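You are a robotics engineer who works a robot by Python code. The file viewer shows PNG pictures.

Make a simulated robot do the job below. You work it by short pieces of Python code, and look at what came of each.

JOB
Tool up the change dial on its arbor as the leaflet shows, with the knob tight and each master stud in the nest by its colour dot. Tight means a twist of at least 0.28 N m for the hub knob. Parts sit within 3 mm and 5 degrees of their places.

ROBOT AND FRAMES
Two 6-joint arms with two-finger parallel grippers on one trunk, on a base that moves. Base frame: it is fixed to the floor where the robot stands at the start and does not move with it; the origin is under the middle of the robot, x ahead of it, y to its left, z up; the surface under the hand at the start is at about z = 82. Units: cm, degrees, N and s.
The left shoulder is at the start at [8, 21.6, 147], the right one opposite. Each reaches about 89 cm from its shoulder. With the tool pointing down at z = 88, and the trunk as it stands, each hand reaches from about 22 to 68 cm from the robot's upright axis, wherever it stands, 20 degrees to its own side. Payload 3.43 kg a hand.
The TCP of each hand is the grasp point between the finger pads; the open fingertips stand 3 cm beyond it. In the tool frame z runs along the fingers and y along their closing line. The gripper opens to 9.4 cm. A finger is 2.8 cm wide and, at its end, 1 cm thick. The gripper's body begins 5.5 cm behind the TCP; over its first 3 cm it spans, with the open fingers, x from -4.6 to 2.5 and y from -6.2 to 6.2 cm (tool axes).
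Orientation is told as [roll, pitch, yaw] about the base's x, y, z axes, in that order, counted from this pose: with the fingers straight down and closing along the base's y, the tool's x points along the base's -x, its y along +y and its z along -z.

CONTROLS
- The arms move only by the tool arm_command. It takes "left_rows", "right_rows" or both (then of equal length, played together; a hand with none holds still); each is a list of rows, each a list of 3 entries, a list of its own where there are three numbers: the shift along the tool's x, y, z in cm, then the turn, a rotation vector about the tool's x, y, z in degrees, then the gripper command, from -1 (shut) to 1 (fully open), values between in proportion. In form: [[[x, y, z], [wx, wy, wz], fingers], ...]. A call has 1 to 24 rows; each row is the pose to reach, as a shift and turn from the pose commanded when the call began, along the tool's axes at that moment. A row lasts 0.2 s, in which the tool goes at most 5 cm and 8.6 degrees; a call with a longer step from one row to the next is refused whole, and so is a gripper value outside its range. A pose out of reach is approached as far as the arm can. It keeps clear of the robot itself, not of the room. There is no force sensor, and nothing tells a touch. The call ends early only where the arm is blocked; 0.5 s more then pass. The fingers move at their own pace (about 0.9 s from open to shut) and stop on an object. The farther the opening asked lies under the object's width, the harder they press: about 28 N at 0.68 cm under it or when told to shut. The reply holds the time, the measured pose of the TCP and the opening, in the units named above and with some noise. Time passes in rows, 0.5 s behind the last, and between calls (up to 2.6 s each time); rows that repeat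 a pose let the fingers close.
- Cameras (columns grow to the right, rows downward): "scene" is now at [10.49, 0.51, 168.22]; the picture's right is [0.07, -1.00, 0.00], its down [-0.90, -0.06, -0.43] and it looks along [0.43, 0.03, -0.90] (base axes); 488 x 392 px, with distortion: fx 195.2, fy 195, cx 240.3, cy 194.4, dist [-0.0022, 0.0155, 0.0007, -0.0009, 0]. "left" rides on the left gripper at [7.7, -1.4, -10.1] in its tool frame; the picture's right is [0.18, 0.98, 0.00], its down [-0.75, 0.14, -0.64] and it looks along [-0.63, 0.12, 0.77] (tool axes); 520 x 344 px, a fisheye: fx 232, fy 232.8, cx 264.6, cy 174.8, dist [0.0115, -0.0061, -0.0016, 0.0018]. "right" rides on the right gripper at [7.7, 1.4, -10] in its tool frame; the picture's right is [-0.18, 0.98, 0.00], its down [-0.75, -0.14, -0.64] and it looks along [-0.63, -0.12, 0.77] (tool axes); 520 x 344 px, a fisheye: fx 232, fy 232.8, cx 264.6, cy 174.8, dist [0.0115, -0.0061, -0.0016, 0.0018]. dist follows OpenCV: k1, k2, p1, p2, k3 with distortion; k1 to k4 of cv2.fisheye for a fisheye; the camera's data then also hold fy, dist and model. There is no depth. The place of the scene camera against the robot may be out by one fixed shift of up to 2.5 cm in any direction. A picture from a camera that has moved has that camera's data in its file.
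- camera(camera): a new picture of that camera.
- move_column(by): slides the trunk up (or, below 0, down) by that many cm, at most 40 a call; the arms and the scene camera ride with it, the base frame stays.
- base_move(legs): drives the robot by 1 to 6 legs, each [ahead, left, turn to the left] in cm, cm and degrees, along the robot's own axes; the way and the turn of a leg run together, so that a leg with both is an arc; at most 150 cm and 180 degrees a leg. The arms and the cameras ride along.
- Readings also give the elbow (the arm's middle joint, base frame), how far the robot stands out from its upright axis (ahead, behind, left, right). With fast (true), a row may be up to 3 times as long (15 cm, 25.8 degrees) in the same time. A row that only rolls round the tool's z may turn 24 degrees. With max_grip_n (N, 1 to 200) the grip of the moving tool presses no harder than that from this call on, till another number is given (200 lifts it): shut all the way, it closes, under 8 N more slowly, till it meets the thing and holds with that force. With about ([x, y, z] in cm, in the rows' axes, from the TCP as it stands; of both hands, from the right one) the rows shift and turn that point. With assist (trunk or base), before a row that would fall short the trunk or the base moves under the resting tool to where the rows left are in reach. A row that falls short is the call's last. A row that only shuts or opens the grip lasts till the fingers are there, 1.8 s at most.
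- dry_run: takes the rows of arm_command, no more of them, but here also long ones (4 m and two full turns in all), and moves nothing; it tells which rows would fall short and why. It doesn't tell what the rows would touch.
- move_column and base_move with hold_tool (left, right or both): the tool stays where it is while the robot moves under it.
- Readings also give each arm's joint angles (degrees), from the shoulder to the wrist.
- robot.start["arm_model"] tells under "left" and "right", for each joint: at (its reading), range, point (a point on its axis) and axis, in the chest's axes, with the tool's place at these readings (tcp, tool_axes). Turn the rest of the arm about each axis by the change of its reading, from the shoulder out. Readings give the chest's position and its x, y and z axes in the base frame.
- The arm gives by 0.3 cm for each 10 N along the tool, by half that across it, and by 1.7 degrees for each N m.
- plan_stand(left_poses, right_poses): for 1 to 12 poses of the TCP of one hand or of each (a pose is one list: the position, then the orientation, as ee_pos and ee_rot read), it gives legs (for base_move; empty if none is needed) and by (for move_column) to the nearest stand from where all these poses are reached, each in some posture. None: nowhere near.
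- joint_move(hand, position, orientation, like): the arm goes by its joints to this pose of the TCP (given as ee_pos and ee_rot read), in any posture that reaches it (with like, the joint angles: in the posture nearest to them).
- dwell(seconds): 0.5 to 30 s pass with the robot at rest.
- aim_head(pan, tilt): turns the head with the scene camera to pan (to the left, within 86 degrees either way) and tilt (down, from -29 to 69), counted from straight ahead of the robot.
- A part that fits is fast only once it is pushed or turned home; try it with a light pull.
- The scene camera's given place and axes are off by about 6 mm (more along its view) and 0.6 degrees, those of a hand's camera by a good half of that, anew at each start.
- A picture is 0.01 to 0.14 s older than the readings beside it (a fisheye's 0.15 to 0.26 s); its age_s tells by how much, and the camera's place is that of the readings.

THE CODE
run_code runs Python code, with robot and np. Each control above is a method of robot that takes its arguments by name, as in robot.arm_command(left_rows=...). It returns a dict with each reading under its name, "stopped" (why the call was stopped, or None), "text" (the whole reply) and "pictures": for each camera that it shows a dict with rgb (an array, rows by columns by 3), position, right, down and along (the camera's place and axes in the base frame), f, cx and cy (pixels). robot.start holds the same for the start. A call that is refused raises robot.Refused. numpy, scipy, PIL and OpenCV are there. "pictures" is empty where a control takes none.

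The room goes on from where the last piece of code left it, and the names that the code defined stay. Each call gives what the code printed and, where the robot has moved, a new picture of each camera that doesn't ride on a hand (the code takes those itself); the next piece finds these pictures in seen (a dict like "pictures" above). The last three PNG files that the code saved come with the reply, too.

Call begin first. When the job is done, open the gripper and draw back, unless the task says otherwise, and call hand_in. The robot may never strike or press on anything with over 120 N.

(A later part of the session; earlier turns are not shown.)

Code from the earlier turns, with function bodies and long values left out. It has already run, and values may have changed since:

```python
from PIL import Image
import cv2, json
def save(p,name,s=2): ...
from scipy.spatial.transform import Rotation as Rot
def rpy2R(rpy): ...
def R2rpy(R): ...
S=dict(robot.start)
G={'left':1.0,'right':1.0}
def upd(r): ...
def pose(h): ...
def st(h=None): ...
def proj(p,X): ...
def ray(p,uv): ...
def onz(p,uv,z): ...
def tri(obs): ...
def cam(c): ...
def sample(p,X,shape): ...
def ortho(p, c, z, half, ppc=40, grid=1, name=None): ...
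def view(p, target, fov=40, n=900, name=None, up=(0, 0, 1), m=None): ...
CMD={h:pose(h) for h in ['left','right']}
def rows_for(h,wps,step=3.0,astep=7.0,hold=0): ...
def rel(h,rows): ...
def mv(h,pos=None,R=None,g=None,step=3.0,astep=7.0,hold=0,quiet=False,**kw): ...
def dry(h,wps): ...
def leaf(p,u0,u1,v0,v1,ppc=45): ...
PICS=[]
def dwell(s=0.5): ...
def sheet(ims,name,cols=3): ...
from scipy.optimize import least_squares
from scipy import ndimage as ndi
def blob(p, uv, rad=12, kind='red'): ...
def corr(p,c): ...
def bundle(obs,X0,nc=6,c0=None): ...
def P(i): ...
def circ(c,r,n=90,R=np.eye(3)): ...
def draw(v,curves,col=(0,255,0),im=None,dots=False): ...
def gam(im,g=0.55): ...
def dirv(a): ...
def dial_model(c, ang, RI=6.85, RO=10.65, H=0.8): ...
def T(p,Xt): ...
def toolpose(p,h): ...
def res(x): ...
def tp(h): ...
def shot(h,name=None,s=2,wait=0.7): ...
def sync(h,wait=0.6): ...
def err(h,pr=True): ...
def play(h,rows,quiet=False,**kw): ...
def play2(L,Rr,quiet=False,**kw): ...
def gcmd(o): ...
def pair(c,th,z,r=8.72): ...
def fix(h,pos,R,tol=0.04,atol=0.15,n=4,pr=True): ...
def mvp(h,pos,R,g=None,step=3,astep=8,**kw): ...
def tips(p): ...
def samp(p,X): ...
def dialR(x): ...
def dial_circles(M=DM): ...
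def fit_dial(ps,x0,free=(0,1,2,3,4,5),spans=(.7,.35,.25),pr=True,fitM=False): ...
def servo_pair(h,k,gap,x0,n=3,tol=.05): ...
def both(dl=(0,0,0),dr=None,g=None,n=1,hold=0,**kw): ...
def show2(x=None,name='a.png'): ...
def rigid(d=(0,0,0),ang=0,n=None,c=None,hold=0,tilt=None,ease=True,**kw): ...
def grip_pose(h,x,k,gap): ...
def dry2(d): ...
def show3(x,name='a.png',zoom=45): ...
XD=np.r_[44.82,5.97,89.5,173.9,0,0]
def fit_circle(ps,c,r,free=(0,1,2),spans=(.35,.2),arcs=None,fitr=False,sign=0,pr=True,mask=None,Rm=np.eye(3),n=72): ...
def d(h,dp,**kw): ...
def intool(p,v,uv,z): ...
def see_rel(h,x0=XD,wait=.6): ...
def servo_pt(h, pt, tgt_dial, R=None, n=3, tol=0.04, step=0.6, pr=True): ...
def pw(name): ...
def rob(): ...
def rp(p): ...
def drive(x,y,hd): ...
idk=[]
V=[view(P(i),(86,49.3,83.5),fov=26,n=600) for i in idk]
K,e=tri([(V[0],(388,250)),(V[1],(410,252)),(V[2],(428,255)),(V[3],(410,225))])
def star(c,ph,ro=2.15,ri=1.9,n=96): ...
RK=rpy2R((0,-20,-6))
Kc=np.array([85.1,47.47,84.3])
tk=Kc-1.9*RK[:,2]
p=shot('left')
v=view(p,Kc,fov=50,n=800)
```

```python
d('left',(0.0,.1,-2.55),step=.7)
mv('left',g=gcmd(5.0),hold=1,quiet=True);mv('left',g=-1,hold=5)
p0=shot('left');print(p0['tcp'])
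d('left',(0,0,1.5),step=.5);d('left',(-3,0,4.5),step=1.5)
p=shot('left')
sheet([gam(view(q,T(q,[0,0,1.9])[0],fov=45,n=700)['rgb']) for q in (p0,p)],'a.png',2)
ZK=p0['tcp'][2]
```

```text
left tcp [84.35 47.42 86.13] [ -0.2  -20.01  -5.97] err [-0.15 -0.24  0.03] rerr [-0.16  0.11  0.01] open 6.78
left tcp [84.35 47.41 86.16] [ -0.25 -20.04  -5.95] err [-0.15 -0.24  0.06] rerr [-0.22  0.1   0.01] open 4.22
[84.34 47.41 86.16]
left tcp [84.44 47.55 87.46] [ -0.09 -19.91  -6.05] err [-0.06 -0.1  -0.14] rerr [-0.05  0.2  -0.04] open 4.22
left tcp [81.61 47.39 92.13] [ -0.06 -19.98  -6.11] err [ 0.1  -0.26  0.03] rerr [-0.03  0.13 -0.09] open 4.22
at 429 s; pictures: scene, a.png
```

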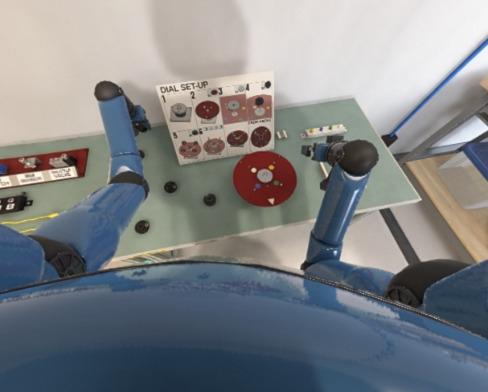

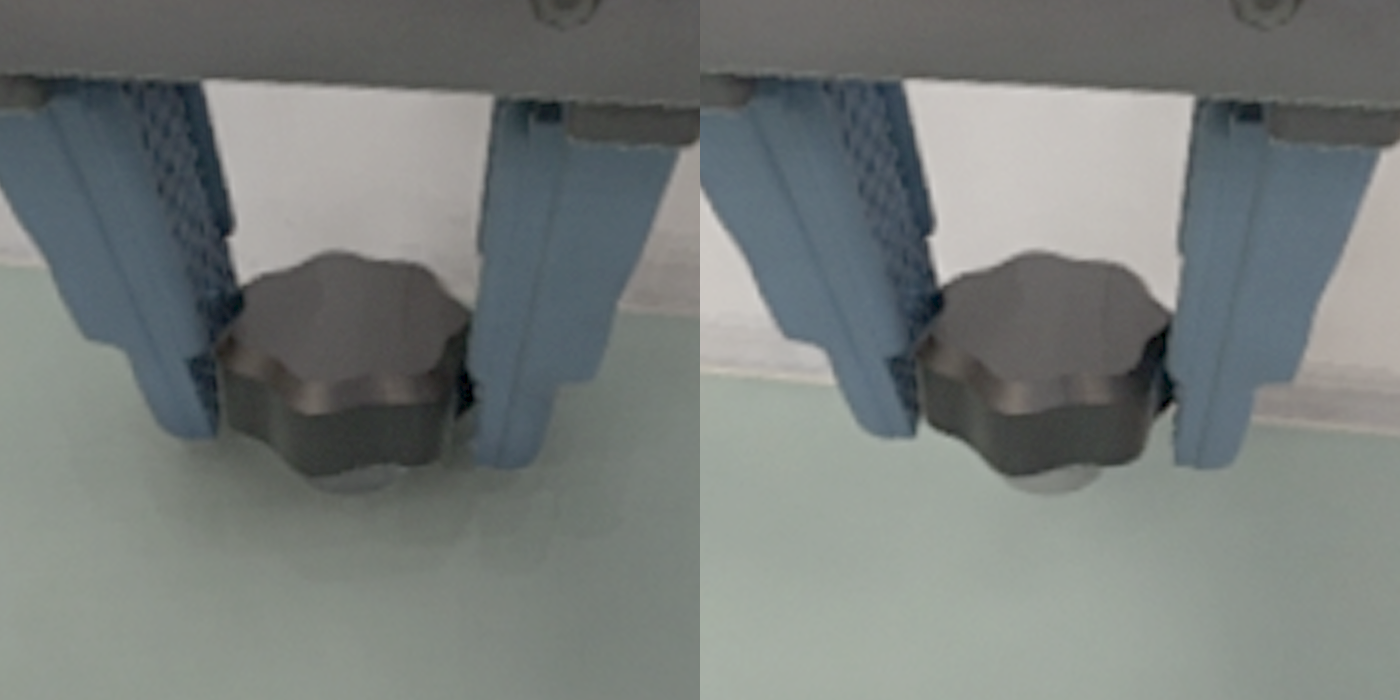

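```python
mv('left',(63,53,91),RK,step=2)
mvp('left',(63,53,87),RK,step=1,n=1)
d('left',(0,0,-.7),step=.25);p=shot('left');print(p['tcp'])
d('left',(0,0,-.35),step=.15);p=shot('left');print(p['tcp'])
mv('left',g=gcmd(5.0),hold=2,quiet=True);mv('left',g=gcmd(7),hold=2,quiet=True)
d('left',(0,0,4),step=1)
idk2=[shot('left')['id']]
for pos,rr in [((66,53,90),(0,0,-6)),((65,52,90),(0,0,-60)),((63,50,90.5),(0,-30,-60))]:
    mv('left',pos,rr,g=1,astep=8);idk2.append(shot('left')['id'])
V=[view(P(i),(63.65,52.9,84),fov=26,n=600) for i in idk2]
sheet([gam(v['rgb']) for v in V],'a.png',2)
```

```text
left tcp [62.94 52.94 91.15] [ -0.13 -20.01  -6.01] err [-0.06 -0.06  0.15] rerr [-0.12 -0.   -0.06] open 4.22
left fix 1 at [62.92 53.01 87.06] e [-0.08  0.01  0.06] w [-0.11 -0.01 -0.02] open 4.22
left tcp [63.03 53.05 86.35] [ -0.17 -19.97  -5.92] err [ 0.11  0.04 -0.01] rerr [-0.05  0.06  0.04] open 4.22
[63.04 53.05 86.36]
left tcp [63.04 52.96 86.12] [ -0.16 -20.11  -5.98] err [ 0.12 -0.05  0.11] rerr [-0.05 -0.09 -0.01] open 4.22
[63.04 52.95 86.11]
left tcp [63.09 52.77 89.97] [ -0.15 -20.12  -5.98] err [ 0.17 -0.24 -0.04] rerr [-0.05 -0.09 -0.01] open 7.06
left tcp [65.93 52.9  89.88] [-0.13 -1.66 -6.11] err [-0.07 -0.1  -0.12] rerr [-0.3  -1.64 -0.12] open 9.42
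['left hand out of reach, approached as far as the arm can: row 5 (row 5: joint 5 at its end (1 is at the shoulder); short by 0.3 cm and 4.0 degrees)']
left [65.47 52.24 89.77] [  1.32  -1.71 -40.64]
Traceback (most recent call last):
  File "code56", line 10, in <module>
    mv('left',pos,rr,g=1,astep=8);idk2.append(shot('left')['id'])
    ~~^^^^^^^^^^^^^^^^^^^^^^^^^^^
  File "code3", line 36, in mv
    return play(h,rows_for(h,[(pos,R,g)],step,astep,hold),quiet,**kw)
  File "code24", line 28, in play
    print([l for l in r['text'].split('\n') if 'short' in l or 'block' in l or 'stop' in l]); sync(h); print(h,CMD[h][0],R2rpy(CMD[h][1])); raise RuntimeError('move ended early')
                                                                                                                                            ^^^^^^^^^^^^^^^^^^^^^^^^^^^^^^^^^^^^^^
RuntimeError: move ended early
at 445 s; pictures: scene
```

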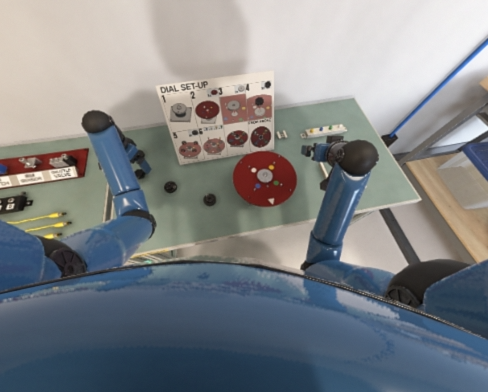

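```python
r=upd(robot.move_column(by=16));sync('left');sync('right');st()
for pos,rr in [((66,53,90),(0,0,-6)),((65,51,90),(0,0,-70)),((63,55,90.5),(0,-35,-70))]:
    mv('left',pos,rr,g=1,astep=8);idk2.append(shot('left')['id'])
V=[view(P(i),(63.65,52.9,84),fov=26,n=500) for i in idk2]
sheet([gam(v['rgb']) for v in V],'a.png',3)
sheet([ortho(dict(P(i),rgb=gam(PICS[i]['rgb'])),(63.65,52.9),84.9,3.2,80,1) for i in idk2],'b.png',3)
```

```text
left [ 65.48  52.22 105.67] [  1.3  -1.7 -40.5] open 9.42 q [26.5, 22.6, 0.0, 94.6, 0.4, -115.0, -46.6] t 449.0
right [ 41.22 -10.17 119.15] [  0.1 -42.1 -20.8] open 9.39 q [5.3, 4.2, 0.0, 139.1, 3.3, -101.3, -2.8] t 449.0
left tcp [65.97 52.92 90.09] [ 0.19  0.17 -6.3 ] err [-0.03 -0.08  0.09] rerr [ 0.21  0.15 -0.3 ] open 9.42
left tcp [64.87 50.95 90.01] [  0.12   0.38 -70.17] err [-0.13 -0.05  0.01] rerr [ 0.4   0.02 -0.17] open 9.42
left tcp [62.99 54.99 90.58] [  0.42 -34.72 -70.39] err [-0.01 -0.01  0.08] rerr [ 0.38 -0.23 -0.15] open 9.42
at 456 s; pictures: scene, a.png, b.png
```

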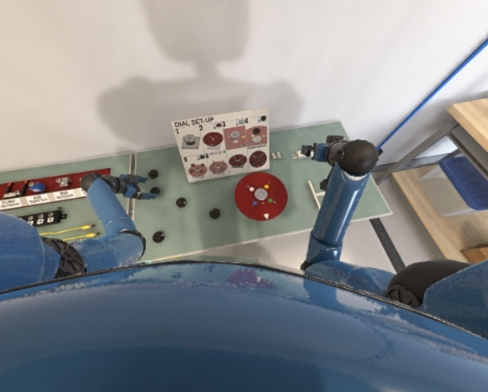

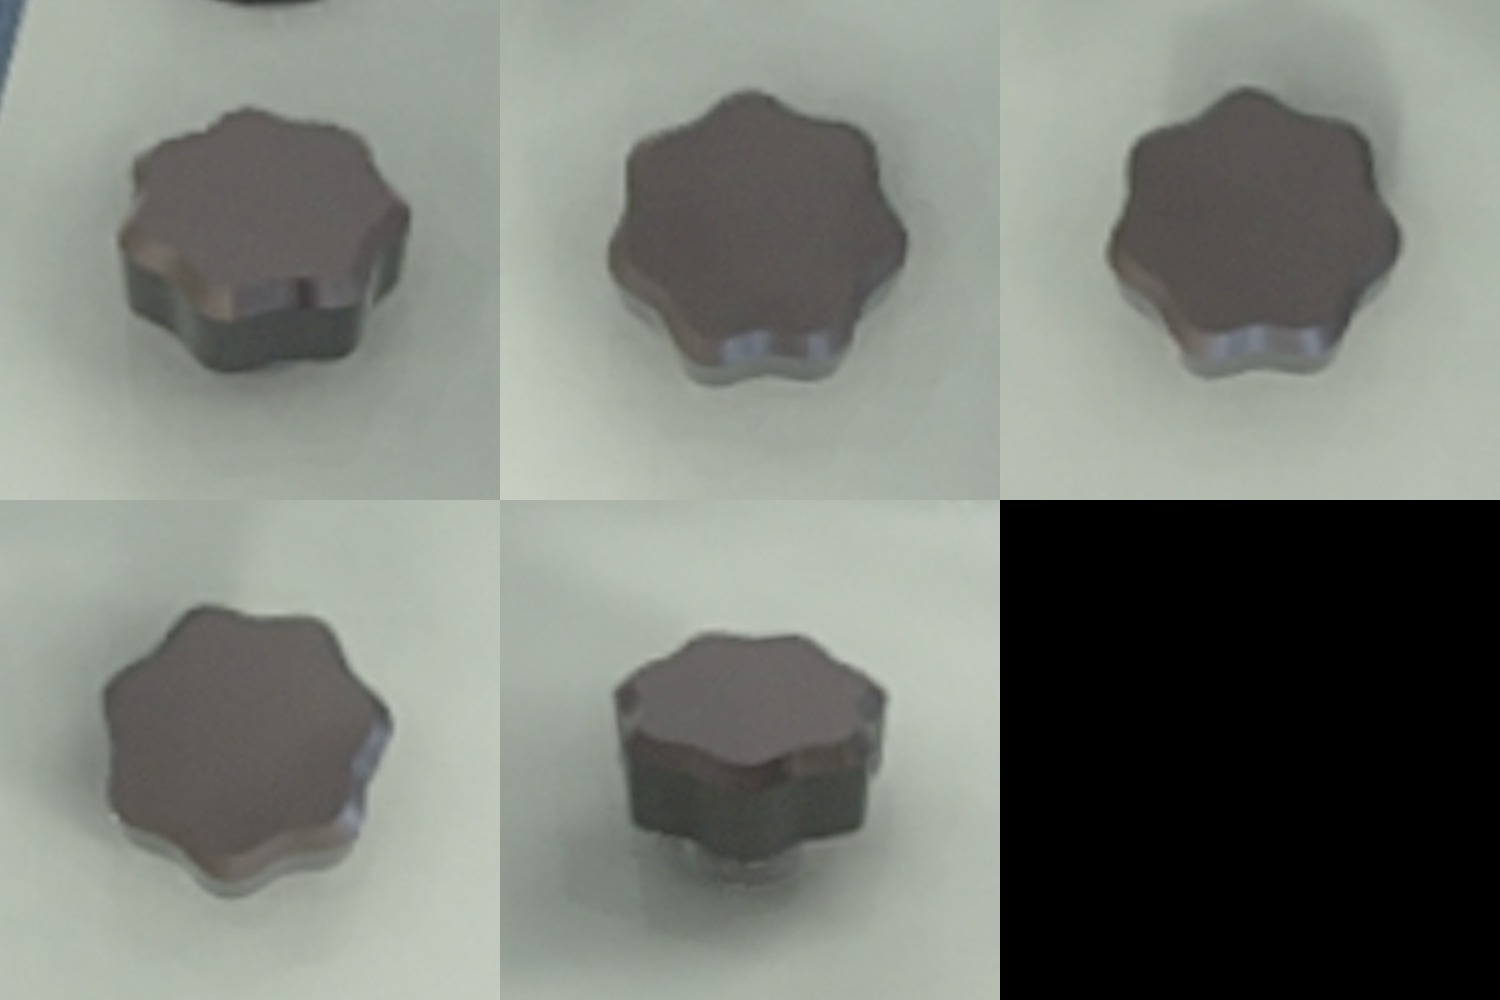

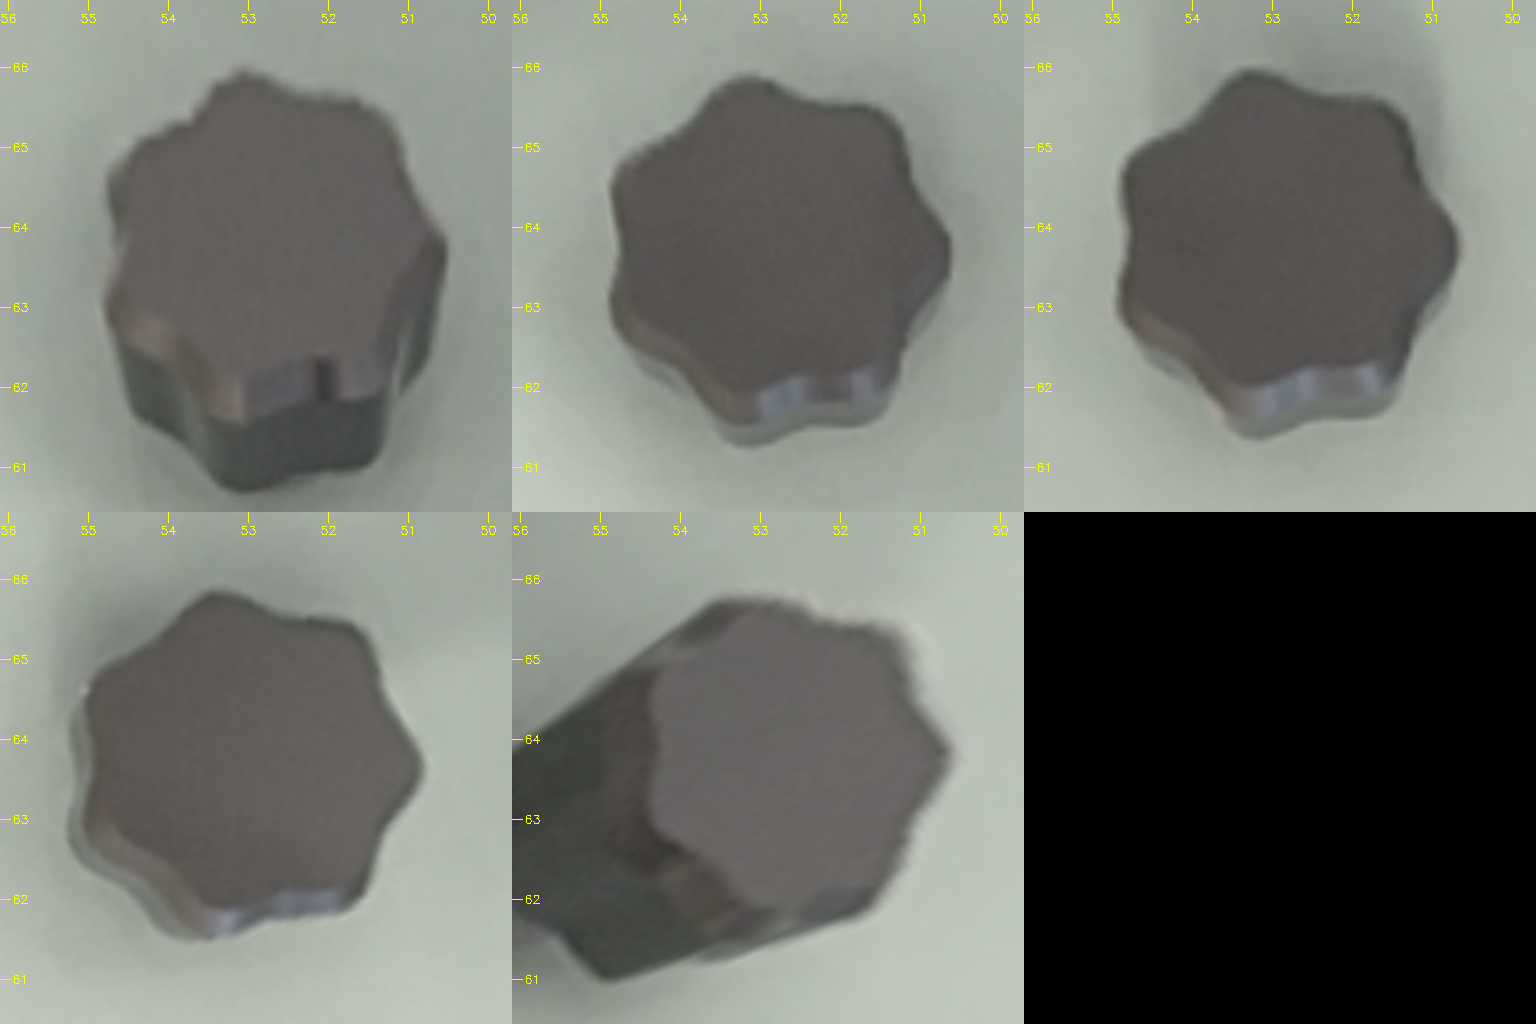

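```python
KM=dict(r0=2.05,a=.15,b=0.,h=1.4)
def kr(t,ph,M=KM): return M['r0']+M['a']*np.cos(7*np.radians(t-ph))+M['b']*np.cos(14*np.radians(t-ph))
def kcurve(x,dz=0,M=KM):
    t=np.arange(0,361,2.);return np.array(x[:3])+[0,0,dz]+kr(t,x[3],M)[:,None]*np.stack([dirv(a) for a in t])
def fit_knob(ps,x0,fitM=False,free=(0,1,2,3),lim=.55,spans=(.4,.2,.15)):
    xs=[np.array(x0,float) for p in ps];M=dict(KM);free=list(free)
    for span in spans:
        E=[]
        for p,x in zip(ps,xs):
            vd=x[:3]-p['position'];vd[2]=0;vd/=np.linalg.norm(vd);e=[]
            for t in np.arange(0,360,2.5):
                dd=dirv(t);c=dd@vd
                if abs(c)<lim: continue
                near=c<0;u=np.linspace(-span,span,25)
                col,uv=samp(p,x[:3]+[0,0,-M['h']*near]+dd*(kr(t,x[3],M)+u)[:,None]);g=col[:,1]
                a,b=g[:3].mean(),g[-3:].mean()
                if b-a<25 or col[-3:,2].mean()>1.15*b: continue
                m=(a+b)/2;i=np.where((g[:-1]<m)&(g[1:]>=m))[0]
                if len(i)!=1: continue
                i=i[0];f=(m-g[i])/(g[i+1]-g[i]);e.append(np.r_[ray(p,uv[i]+f*(uv[i+1]-uv[i]))[0],near])
            E.append(np.array(e))
        nf=len(free)
        def res(y):
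            MM=dict(M)
            if fitM: MM['r0'],MM['a'],MM['b'],MM['h']=y[-4:]
            out=[]
            for j,(p,e) in enumerate(zip(ps,E)):
                x=xs[j].copy();x[free]=y[nf*j:nf*j+nf];o=p['position']-x[:3];q=o+e[:,:3]*((-MM['h']*e[:,3]-o[2])/e[:,2])[:,None]
                out.append(np.hypot(q[:,0],q[:,1])-kr(np.degrees(np.arctan2(q[:,1],q[:,0])),x[3],MM))
            return np.concatenate(out)
        s=least_squares(res,np.r_[np.concatenate([x[free] for x in xs]),[M[k] for k in('r0','a','b','h')] if fitM else []],loss='cauchy',f_scale=.02)
        for j in range(len(ps)): xs[j][free]=s.x[nf*j:nf*j+nf]
        if fitM: M['r0'],M['a'],M['b'],M['h']=s.x[-4:]
    print('knob',np.array(xs),{k:round(v,3) for k,v in M.items()} if fitM else '','n',[len(e) for e in E],'med %.3f'%np.median(np.abs(s.fun)));return xs,M
ks,M=fit_knob([P(i) for i in idk2[:4]],[63.75,52.9,84.85,-91],True,(0,1,3),lim=.3);KM.update(M)
kx=np.mean(ks[1:],0);RK=rpy2R((0,0,kx[3]+90))
mv('left',np.r_[kx[:2],90],RK,g=gcmd(6.2),astep=8);mvp('left',np.r_[kx[:2],88.6],RK,step=1,n=1)
p=shot('left');CMD['left']=(p['tcp'],p['R']);k1=fit_knob([p],kx)[0][0];k2=fit_knob([p],kx,free=(0,1,3))[0][0]
print(p['R'].T@(k1[:3]-p['tcp']),p['R'].T@(k2[:3]-p['tcp']))
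v=view(p,k1[:3],fov=40,n=800);v['rgb']=gam(v['rgb']);Image.fromarray(draw(v,[kcurve(k1),kcurve(k1,-KM['h'])],dots=True)).save('a.png')
```

```text
knob [[ 63.83  52.73  84.85 -91.51]
 [ 63.74  52.81  84.85 -91.09]
 [ 63.82  52.87  84.85 -91.1 ]
 [ 63.71  52.99  84.85 -91.08]] {'r0': np.float64(2.079), 'a': np.float64(0.139), 'b': np.float64(0.0), 'h': np.float64(1.398)} n [114, 116, 116, 114] med 0.009
left tcp [63.78 52.74 90.11] [ 0.4   0.1  -1.37] err [ 0.02 -0.16  0.11] rerr [ 0.4   0.09 -0.28] open 6.2
left fix 1 at [63.73 52.81 88.63] e [-0.02 -0.08  0.03] w [ 0.03  0.26 -0.1 ] open 6.2
knob [[ 63.7   52.88  84.78 -91.35]]  n [92] med 0.010
knob [[ 63.66  52.87  84.85 -91.3 ]]  n [92] med 0.011
[0.01 0.06 3.83] [0.05 0.05 3.76]
at 462 s; pictures: scene, a.png
```

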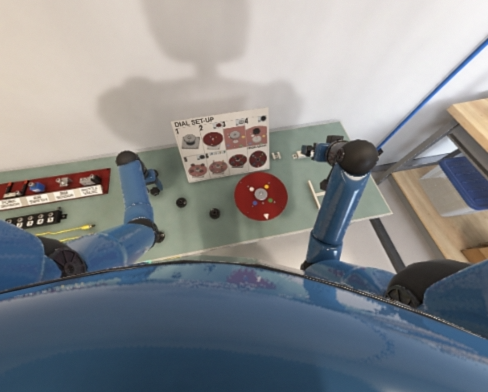

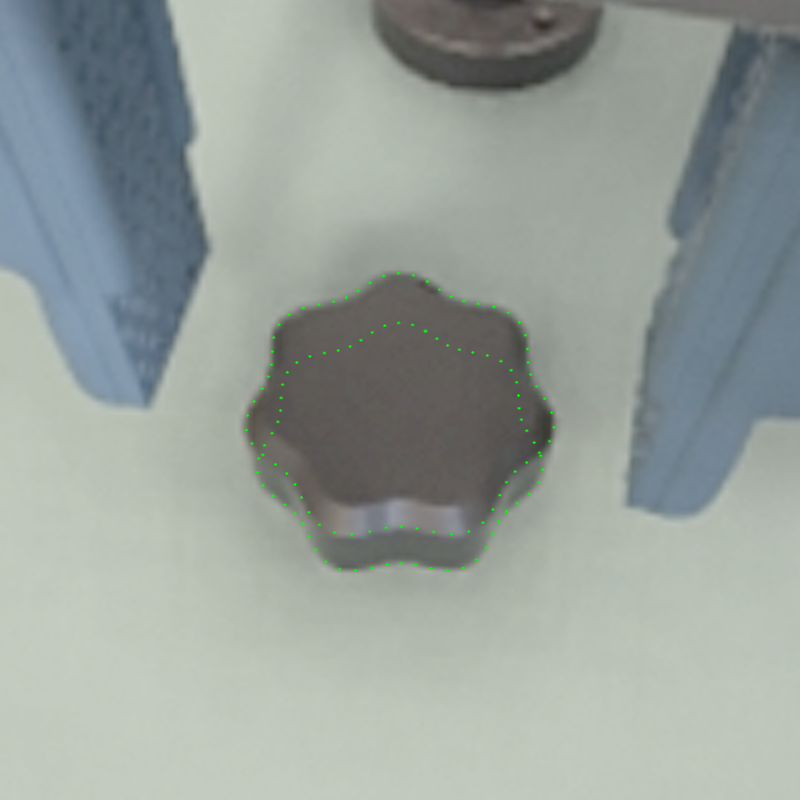

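```python
d('left',(0,-.04,-2.3),step=.7)
mv('left',g=gcmd(5.0),hold=1,quiet=True);mv('left',g=-1,hold=5)
d('left',(0,0,3),step=.7)
p=shot('left');k1=fit_knob([p],np.r_[T(p,[0,.1,1.5])[0],-91.2])[0][0];k2=fit_knob([p],np.r_[T(p,[0,.1,1.5])[0],-91.2],free=(0,1,3))[0][0]
print(p['R'].T@(k1[:3]-p['tcp']),p['R'].T@(k2[:3]-p['tcp']),k1[3]-R2rpy(p['R'])[2])
v=view(p,k1[:3],fov=40,n=800);v['rgb']=gam(v['rgb']);Image.fromarray(draw(v,[kcurve(k1),kcurve(k1,-KM['h'])],dots=True)).save('a.png')
dry('left',[((56,40,98),(0,0,20)),((44.8,6,98),(0,0,100)),((44.8,6,94),(0,0,100))])
```

```text
left tcp [63.72 52.78 86.21] [-0.13 -0.01 -1.28] err [-0.01  0.01 -0.11] rerr [-0.16 -0.28 -0.09] open 6.2
left tcp [63.74 52.79 86.19] [-0.12  0.02 -1.29] err [ 0.01  0.02 -0.12] rerr [-0.15 -0.25 -0.1 ] open 4.18
left tcp [63.85 52.77 89.2 ] [-0.17 -0.14 -1.4 ] err [ 0.12 -0.   -0.11] rerr [-0.2  -0.4  -0.21] open 4.18
knob [[ 63.85  52.79  87.72 -91.71]]  n [88] med 0.010
knob [[ 63.89  52.79  87.66 -91.67]]  n [88] med 0.011
[-0.02  0.01  1.44] [-0.06  0.01  1.5 ] -90.30360813523185
every row is in reach
at 468 s; pictures: scene, a.png
```

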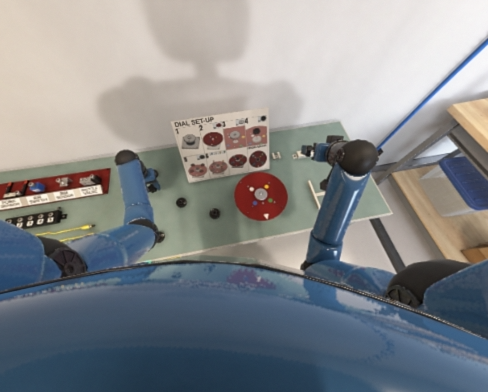

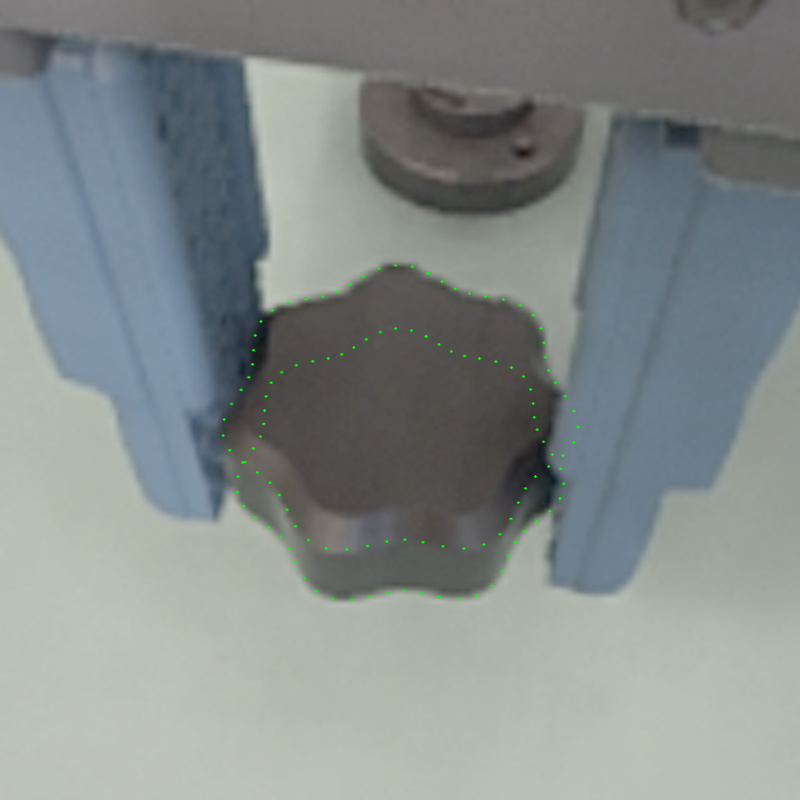

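```python
KT=np.array([-.03,.01,4.42])   # bottom of the hub, tool frame
mv('right',(44,-16,104),(0,-25,10),astep=8)
mv('right',(45,-13,98),(0,-30,85),astep=8)
mv('right',(45,-11,92),(0,-38,85),step=2)
mv('left',(58,50,98),(0,0,0));mv('left',(50,32,98),(0,0,40),astep=8);mv('left',(44.8,6,98),(0,0,100),astep=8)
p,x=servo_pt('left',KT,(0,0,2.15),rpy2R((0,0,100)),step=1)
def side(name='a.png',fov=26,tg=(44.83,6,91.5),ret=False):
    q=shot('right',wait=0);v=view(q,tg,fov=fov,n=1000,m=750);v['rgb']=gam(v['rgb'],.6)
    if name: Image.fromarray(v['rgb']).save(name)
    return v
v=side()
print(S['left_joint angles'])
```

```text
right tcp [ 43.95 -16.1  103.78] [  0.08 -25.18  10.03] err [-0.05 -0.1  -0.22] rerr [ 0.11 -0.17  0.07] open 9.39
right tcp [ 44.95 -12.9   97.79] [ -0.15 -30.05  85.08] err [-0.05  0.1  -0.21] rerr [ 0.04 -0.13  0.01] open 9.39
right tcp [ 44.98 -10.79  91.97] [  0.14 -38.15  85.15] err [-0.02  0.21 -0.03] rerr [0.16 0.1  0.23] open 9.39
left tcp [58.31 50.12 97.99] [-0.02 -0.27  0.26] err [ 0.31  0.12 -0.01] rerr [-0.02 -0.27  0.26] open 4.18
left tcp [50.12 31.93 97.83] [-0.24  0.11 40.12] err [ 0.12 -0.07 -0.17] rerr [-0.26 -0.07  0.12] open 4.18
left tcp [44.92  6.07 98.02] [ -0.01   0.28 100.3 ] err [0.12 0.07 0.02] rerr [-0.27 -0.06  0.3 ] open 4.18
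left off [0.04 0.11 1.82] rpy [ -0.01   0.25 100.24]
left off [ 0.11  0.06 -0.  ] rpy [-0.17 -0.13 99.82]
left off [ 0.04 -0.05  0.02] rpy [-0.18 -0.07 99.8 ]
left off [-0.01 -0.06 -0.01] rpy [  0.03   0.38 100.35]
[-36.4, 22.6, 0.0, 76.9, 0.2, -99.2, 157.0]
at 484 s; pictures: scene, a.png
```

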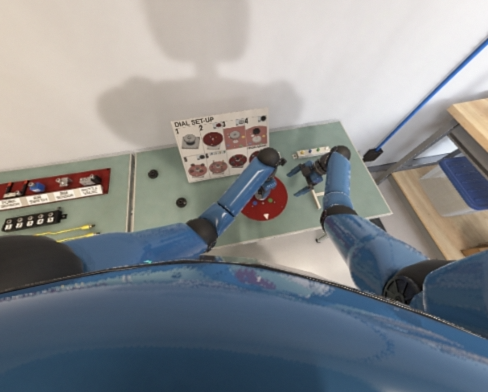

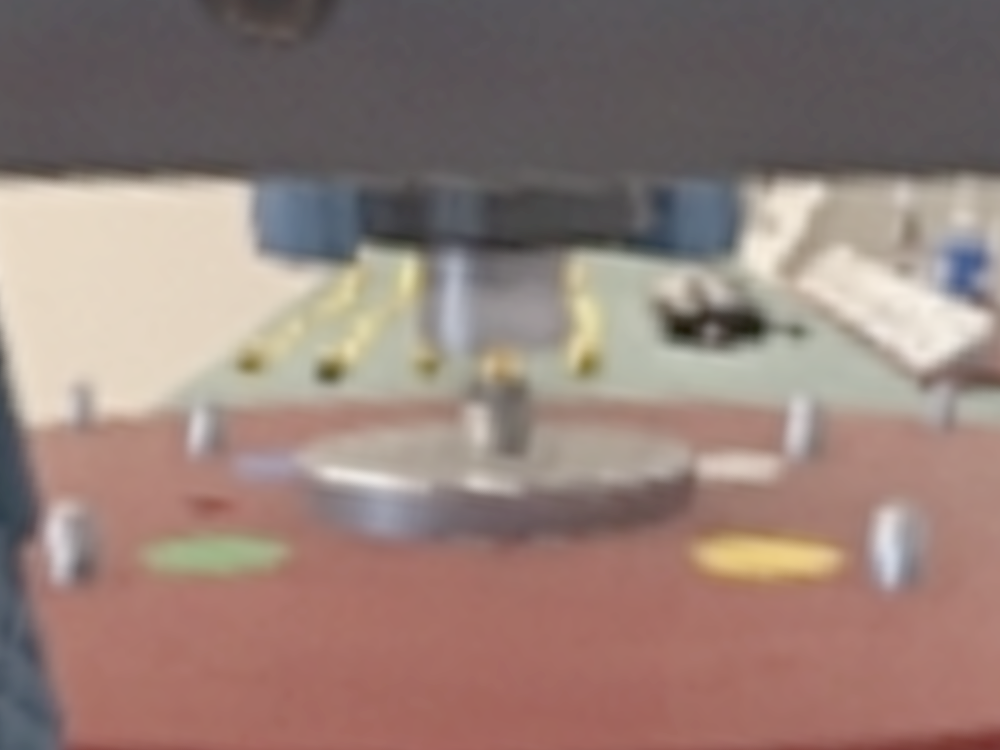

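```python
def twist(h,deg,dz=0,pt=KT,astep=12,quiet=True,g=None,hold=0):
    p0,Rr=CMD[h];c=p0+Rr@pt;n=int(max(1,np.ceil(abs(deg)/astep)));rows=[]
    for i in range(1,n+1):
        Q=Rot.from_rotvec(-Rr[:,2]*deg*i/n,degrees=True).as_matrix()
        rows.append((c+Q@(p0-c)+np.array([0,0,dz*i/n]),Q@Rr,G[h] if g is None else g))
    rows+=[rows[-1]]*hold
    return play(h,rows,quiet)
ims=[]
for k in range(4):
    if k: twist('left',-90,astep=8)
    p=shot('left');x=fit_dial([p],XD,(0,1,2,3),pr=False);print(R2rpy(p['R']),T(p,KT)[0]-x[:3],x[3])
    v=view(shot('right',wait=0),(44.83,6,91.5),fov=14,n=500);ims.append(gam(v['rgb'],.6))
sheet(ims,'a.png',2)
twist('left',270,astep=8)
```

```text
[  0.03   0.38 100.35] [-0.01 -0.06  2.15] 173.95170574836735
[-0.19 -0.07 10.21] [-0.11 -0.11  2.18] 173.82169213239592
[ -0.05  -0.07 -79.56] [-0.06 -0.01  2.16] 174.07065893858956
[   0.04   -0.06 -169.76] [ 0.01 -0.03  2.22] 173.8940932793801
at 504 s; pictures: scene, a.png
```

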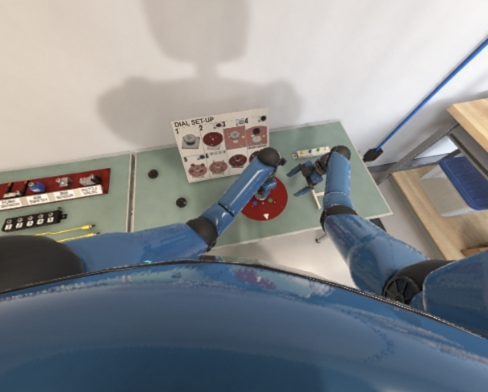

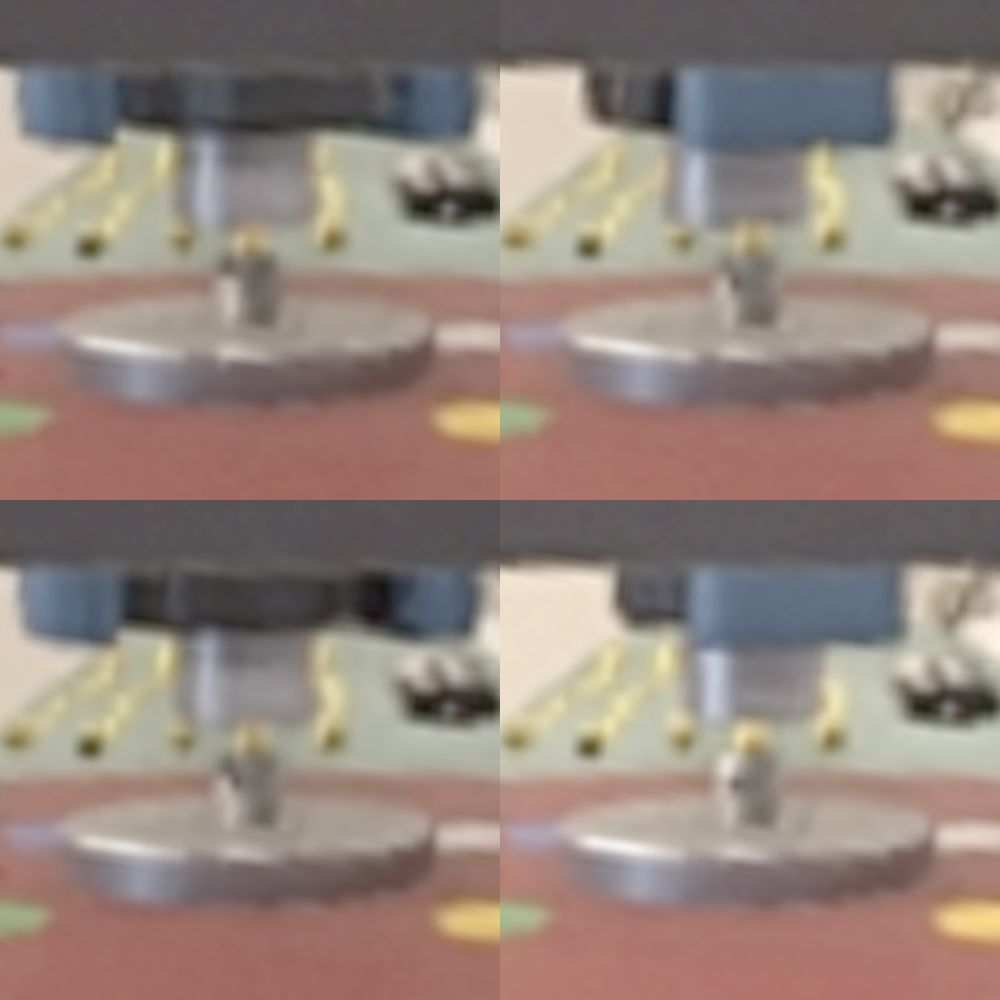

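```python
KT=np.array([.02,.01,4.42])
p,x=servo_pt('left',KT,(0,0,2.1),rpy2R((0,0,105)),step=.5,n=2,tol=.035)
def kstate(pr=True):
    p=shot('left',wait=.5);x=fit_dial([p],XD,(0,1,2,3),pr=False);o=T(p,KT)[0]-x[:3]
    yaw=R2rpy(p['R'])[2]-(x[3]-173.9);cy=R2rpy(CMD['left'][1])[2];lag=(yaw-cy+180)%360-180
    cz=(CMD['left'][0]+CMD['left'][1]@KT)[2]-89.5
    if pr: print('hub',np.round(o,3),'cmd z %.2f'%cz,'yaw %.2f lag %.2f'%(yaw,lag),'q7',S['left_joint angles'][-1],'open',S['left_opening'],'t',S['time'])
    return p,o,yaw,lag
kstate()
for i in range(4):
    d('left',(0,0,-.2),quiet=True);kstate()
v=side()
```

```text
left off [ 0.08 -0.07  0.04] rpy [  0.06   0.17 100.26]
left off [ 0.04  0.04 -0.03] rpy [ -0.01   0.13 104.65]
left off [-0.04  0.06  0.02] rpy [ -0.05   0.16 105.18]
hub [-0.04  0.06  2.12] cmd z 2.16 yaw 105.14 lag -0.03 q7 161.8 open 4.18 t 507.2
hub [-0.01  0.04  1.97] cmd z 1.96 yaw 105.13 lag -0.05 q7 161.8 open 4.18 t 508.2
hub [0.   0.02 1.81] cmd z 1.76 yaw 105.11 lag -0.06 q7 161.8 open 4.18 t 509.3
hub [-0.04  0.02  1.56] cmd z 1.56 yaw 105.13 lag -0.05 q7 161.9 open 4.18 t 510.2
hub [0.01 0.03 1.35] cmd z 1.36 yaw 105.11 lag -0.07 q7 161.9 open 4.18 t 511.4
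at 511 s; pictures: scene, a.png
```

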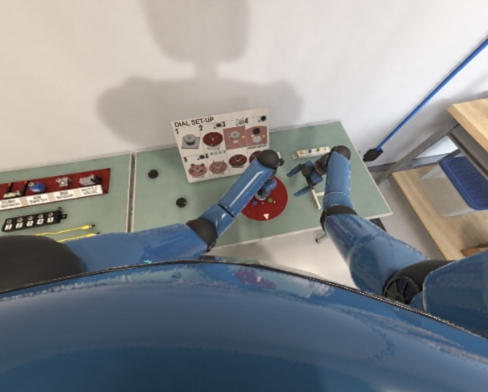

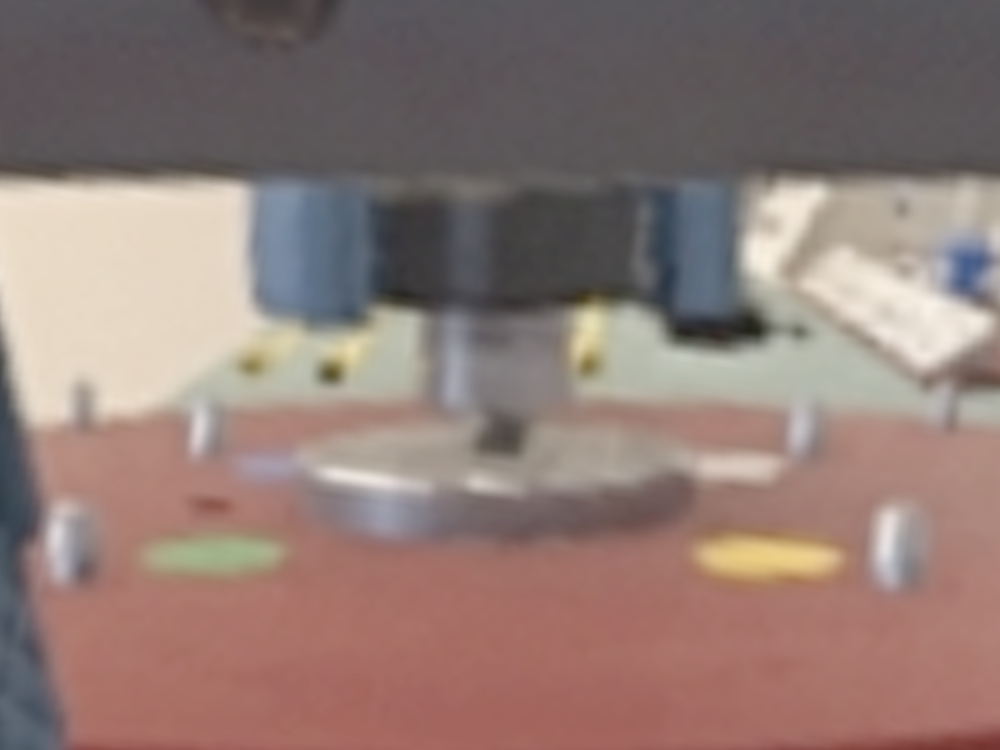

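```python
for i in range(4):
    d('left',(0,0,-.12),quiet=True);p,o,yaw,lag=kstate()
    cz=(CMD['left'][0]+CMD['left'][1]@KT)[2]-89.5
    if o[2]-cz>.2: break
v=side()
```

```text
hub [0.05 0.02 1.26] cmd z 1.24 yaw 105.17 lag -0.01 q7 161.9 open 4.18 t 512.6
hub [0.05 0.02 1.26] cmd z 1.12 yaw 105.18 lag 0.00 q7 161.8 open 4.18 t 513.5
hub [0.05 0.02 1.26] cmd z 1.00 yaw 105.17 lag -0.00 q7 161.8 open 4.18 t 514.4
at 514 s; pictures: scene, a.png
```

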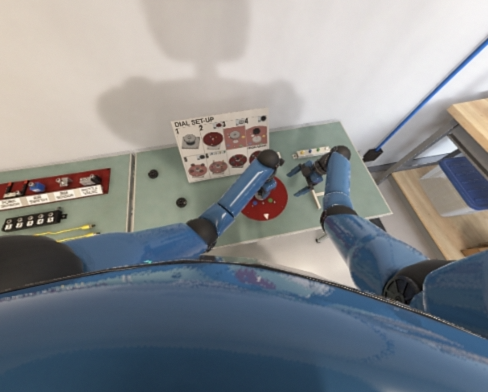

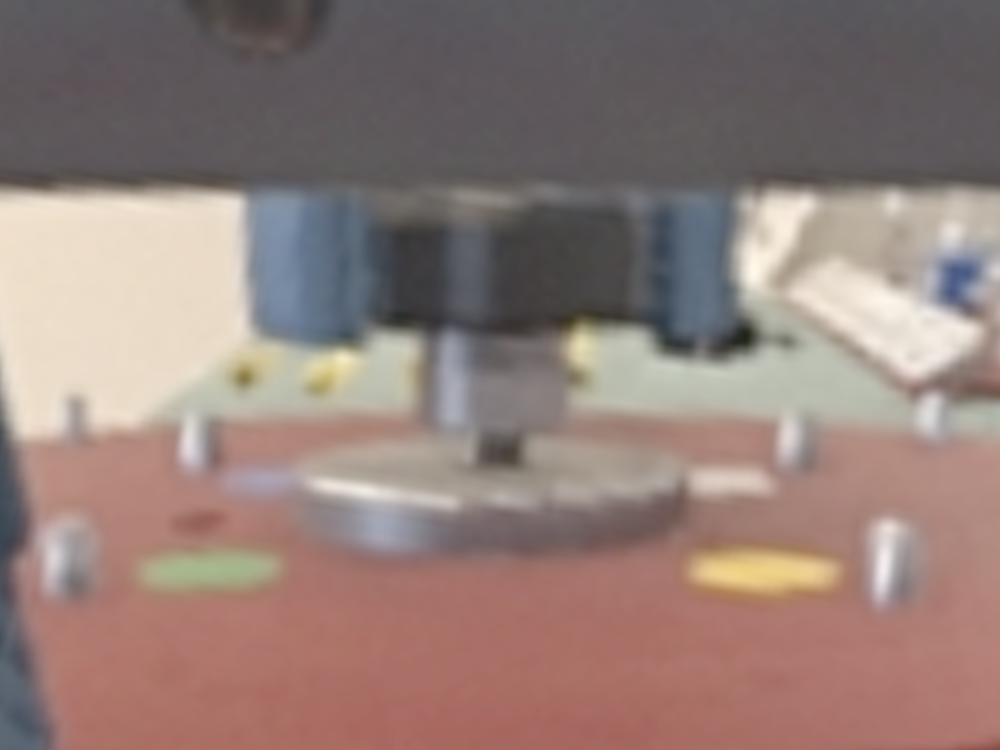

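```python
for i in range(7):
    twist('left',-45,dz=-.15*45/360,astep=8);p,o,yaw,lag=kstate()
    if lag>.7: break
v=side()
```

```text
hub [ 0.05 -0.    1.25] cmd z 0.98 yaw 60.72 lag 0.54 q7 117.4 open 4.18 t 516.5
hub [ 0.05 -0.04  1.22] cmd z 0.96 yaw 15.63 lag 0.46 q7 72.3 open 4.18 t 518.5
hub [ 0.02 -0.06  1.22] cmd z 0.94 yaw -29.43 lag 0.39 q7 27.3 open 4.18 t 520.5
hub [-0.01 -0.04  1.19] cmd z 0.92 yaw -74.39 lag 0.44 q7 -17.7 open 4.18 t 522.5
hub [-0.03 -0.01  1.17] cmd z 0.90 yaw -119.55 lag 0.27 q7 -62.8 open 4.18 t 524.5
hub [-0.02  0.02  1.14] cmd z 0.88 yaw -164.47 lag 0.35 q7 -107.8 open 4.18 t 526.5
hub [0.01 0.05 1.12] cmd z 0.87 yaw 150.37 lag 0.19 q7 -152.8 open 4.18 t 528.5
at 528 s; pictures: scene, a.png
```

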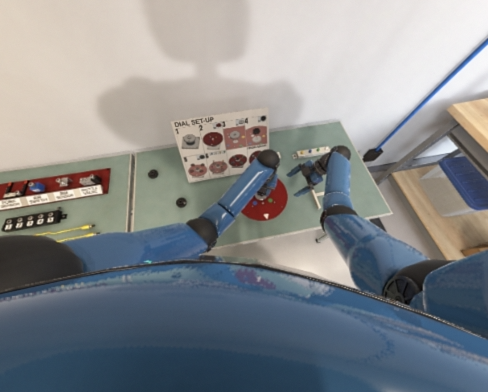

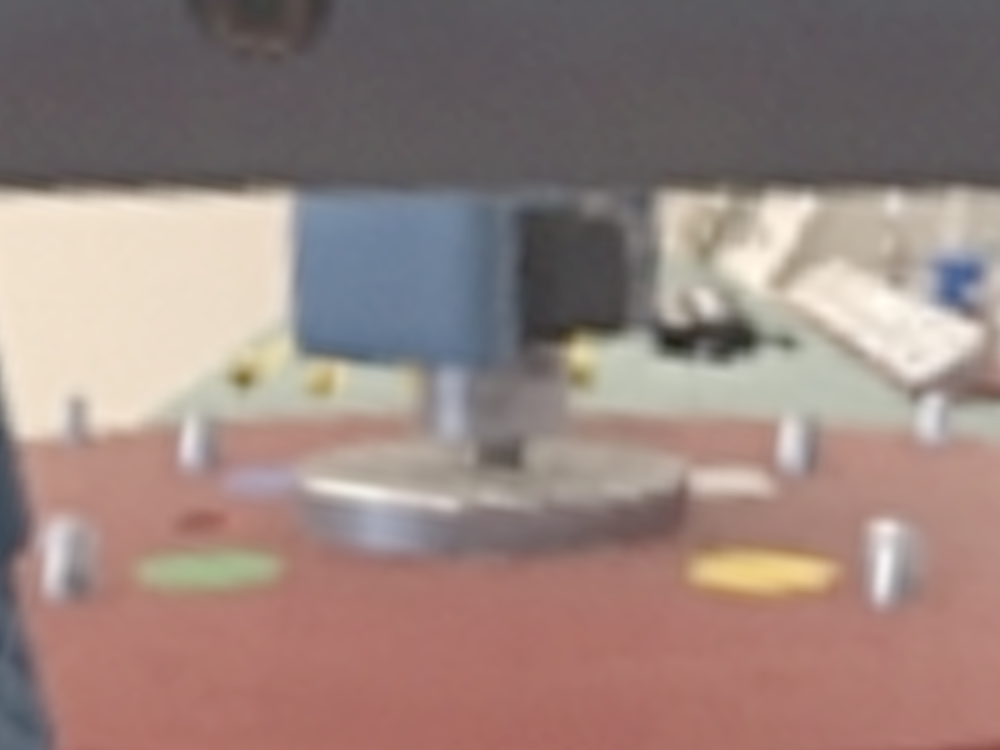

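```python
KT=np.array([.0,.0,4.42])
d('left',(0,0,.22),quiet=True);kstate()
def kphase(p,ph0=None):
    # phase of the lobes in the hand's frame, by trying several starts
    c=T(p,[0,0,1.47])[0];t=np.arange(0,360,3.);best=[]
    vd=c-p['position'];vd[2]=0;vd/=np.linalg.norm(vd);dd=np.stack([dirv(a) for a in t]);near=(dd@vd<-.6)
    dd=dd[near];tt=t[near];u=np.linspace(1.6,2.6,41)
    col,uv=samp(p,c+[0,0,-1.4]+dd[:,None,:]*u[None,:,None]);g=ndi.gaussian_filter1d(col.sum(2),1.5,axis=1,order=1);r=u[np.argmax(g,1)]
    A=np.c_[np.ones(len(tt)),np.cos(np.radians(tt)),np.sin(np.radians(tt)),np.cos(7*np.radians(tt)),np.sin(7*np.radians(tt))];s=np.linalg.lstsq(A,r,rcond=None)[0]
    return (np.degrees(np.arctan2(s[4],s[3]))/7-R2rpy(p['R'])[2])%(360/7),np.hypot(s[3],s[4])
def regrip(F):
    mv('left',g=gcmd(5.8),hold=3,quiet=True)
    twist('left',160-S['left_joint angles'][-1],astep=20)
    mv('left',g=gcmd(4.8),hold=1,quiet=True);mv('left',g=-1,hold=7,quiet=True,max_grip_n=F)
    p,*_=kstate();print('   phase',np.round(kphase(p),2))
def stroke(n=7,step=45):
    for i in range(n):
        twist('left',-step,dz=-.15*step/360,astep=8);p,o,yaw,lag=kstate();print('   phase',np.round(kphase(p),2))
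        if lag>.85: return True
regrip(9);stroke();v=side()
p=shot('left',wait=0);Image.fromarray(gam(view(p,T(p,[0,0,2])[0],fov=50,n=700)['rgb'])).save('b.png')
```

```text
hub [-0.    0.07  1.13] cmd z 1.09 yaw 150.36 lag 0.19 q7 -152.8 open 4.18 t 529.4
hub [0.04 0.11 1.11] cmd z 1.09 yaw 103.19 lag 0.22 q7 159.8 open 4.27 t 539.0
   phase [9.49 0.15]
hub [0.1  0.07 1.07] cmd z 1.07 yaw 58.18 lag 0.20 q7 114.8 open 4.31 t 541.1
   phase [9.65 0.16]
hub [ 0.04 -0.04  1.04] cmd z 1.05 yaw 13.45 lag 0.47 q7 70.2 open 4.26 t 543.2
   phase [12.19  0.16]
hub [-0.01 -0.04  1.02] cmd z 1.03 yaw -31.62 lag 0.41 q7 25.1 open 4.26 t 545.3
   phase [11.38  0.13]
hub [-0.04  0.04  1.  ] cmd z 1.01 yaw -76.84 lag 0.19 q7 -20.1 open 4.23 t 547.3
   phase [11.76  0.12]
hub [0.01 0.06 0.97] cmd z 0.99 yaw -121.86 lag 0.17 q7 -65.1 open 4.23 t 549.4
   phase [13.48  0.14]
hub [0.06 0.05 0.94] cmd z 0.97 yaw -166.79 lag 0.23 q7 -110.1 open 4.23 t 551.4
   phase [13.5   0.14]
hub [0.08 0.01 0.93] cmd z 0.95 yaw 148.09 lag 0.11 q7 -155.2 open 4.23 t 553.5
   phase [13.5   0.14]
at 553 s; pictures: scene, a.png, b.png
```

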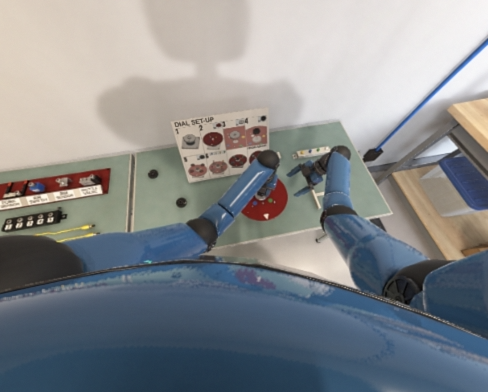

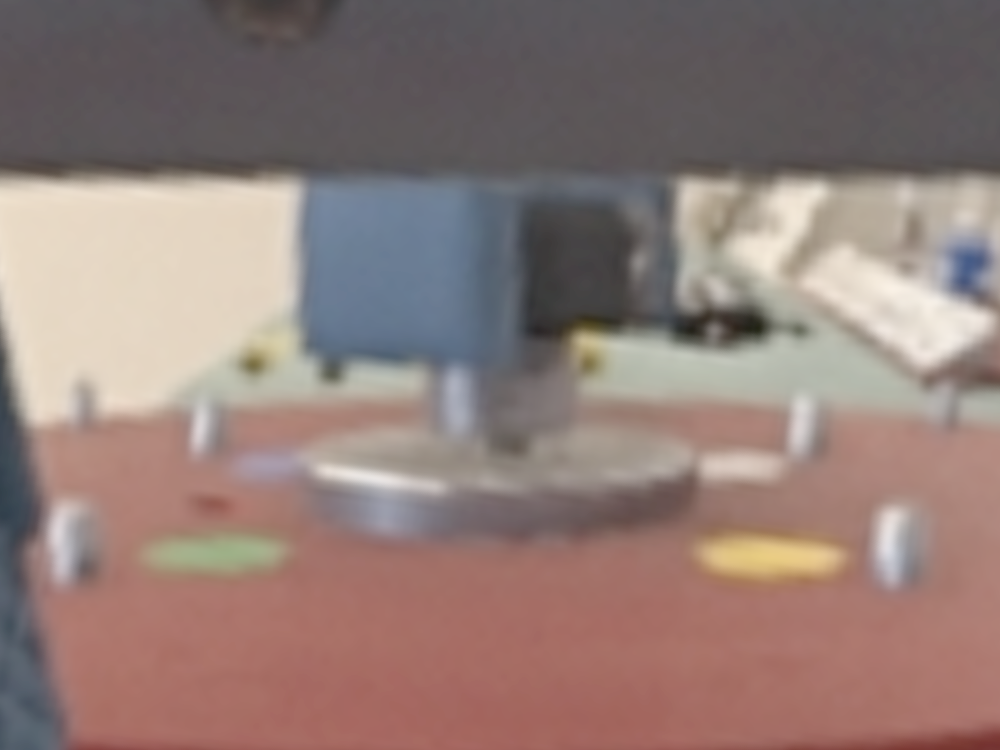

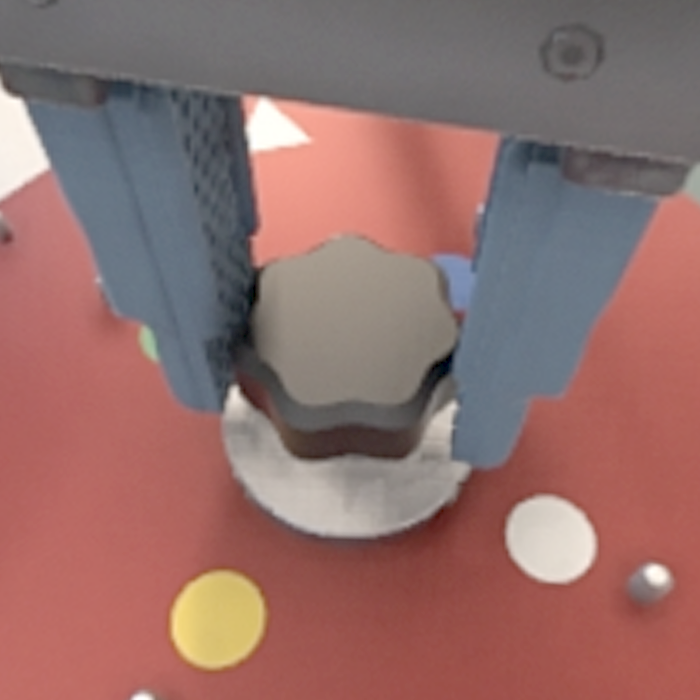

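```python
d('left',(-.03,-.04,0),quiet=True)
regrip(9);done=stroke();v=side();print(done)
```

```text
hub [0.05 0.02 0.97] cmd z 0.95 yaw 103.20 lag 0.12 q7 159.9 open 4.29 t 563.2
   phase [7.82 0.14]
hub [ 0.06 -0.    0.95] cmd z 0.94 yaw 58.44 lag 0.37 q7 115.3 open 4.29 t 565.3
   phase [7.9  0.16]
hub [ 0.04 -0.05  0.93] cmd z 0.92 yaw 13.64 lag 0.56 q7 69.9 open 4.31 t 567.3
   phase [8.98 0.15]
hub [-0.12  0.01  0.92] cmd z 0.90 yaw -31.94 lag -0.01 q7 24.9 open 4.27 t 569.4
   phase [9.96 0.12]
hub [-0.06  0.12  0.9 ] cmd z 0.88 yaw -76.88 lag 0.04 q7 -20.2 open 4.27 t 571.5
   phase [10.08  0.12]
hub [0.05 0.14 0.88] cmd z 0.86 yaw -121.85 lag 0.07 q7 -65.1 open 4.27 t 573.5
   phase [12.    0.14]
hub [0.14 0.07 0.85] cmd z 0.84 yaw -166.92 lag 0.00 q7 -110.2 open 4.26 t 575.5
   phase [11.75  0.13]
hub [ 0.1  -0.01  0.83] cmd z 0.82 yaw 148.14 lag 0.06 q7 -155.1 open 4.24 t 577.6
   phase [13.12  0.14]
None
at 578 s; pictures: scene, a.png
```

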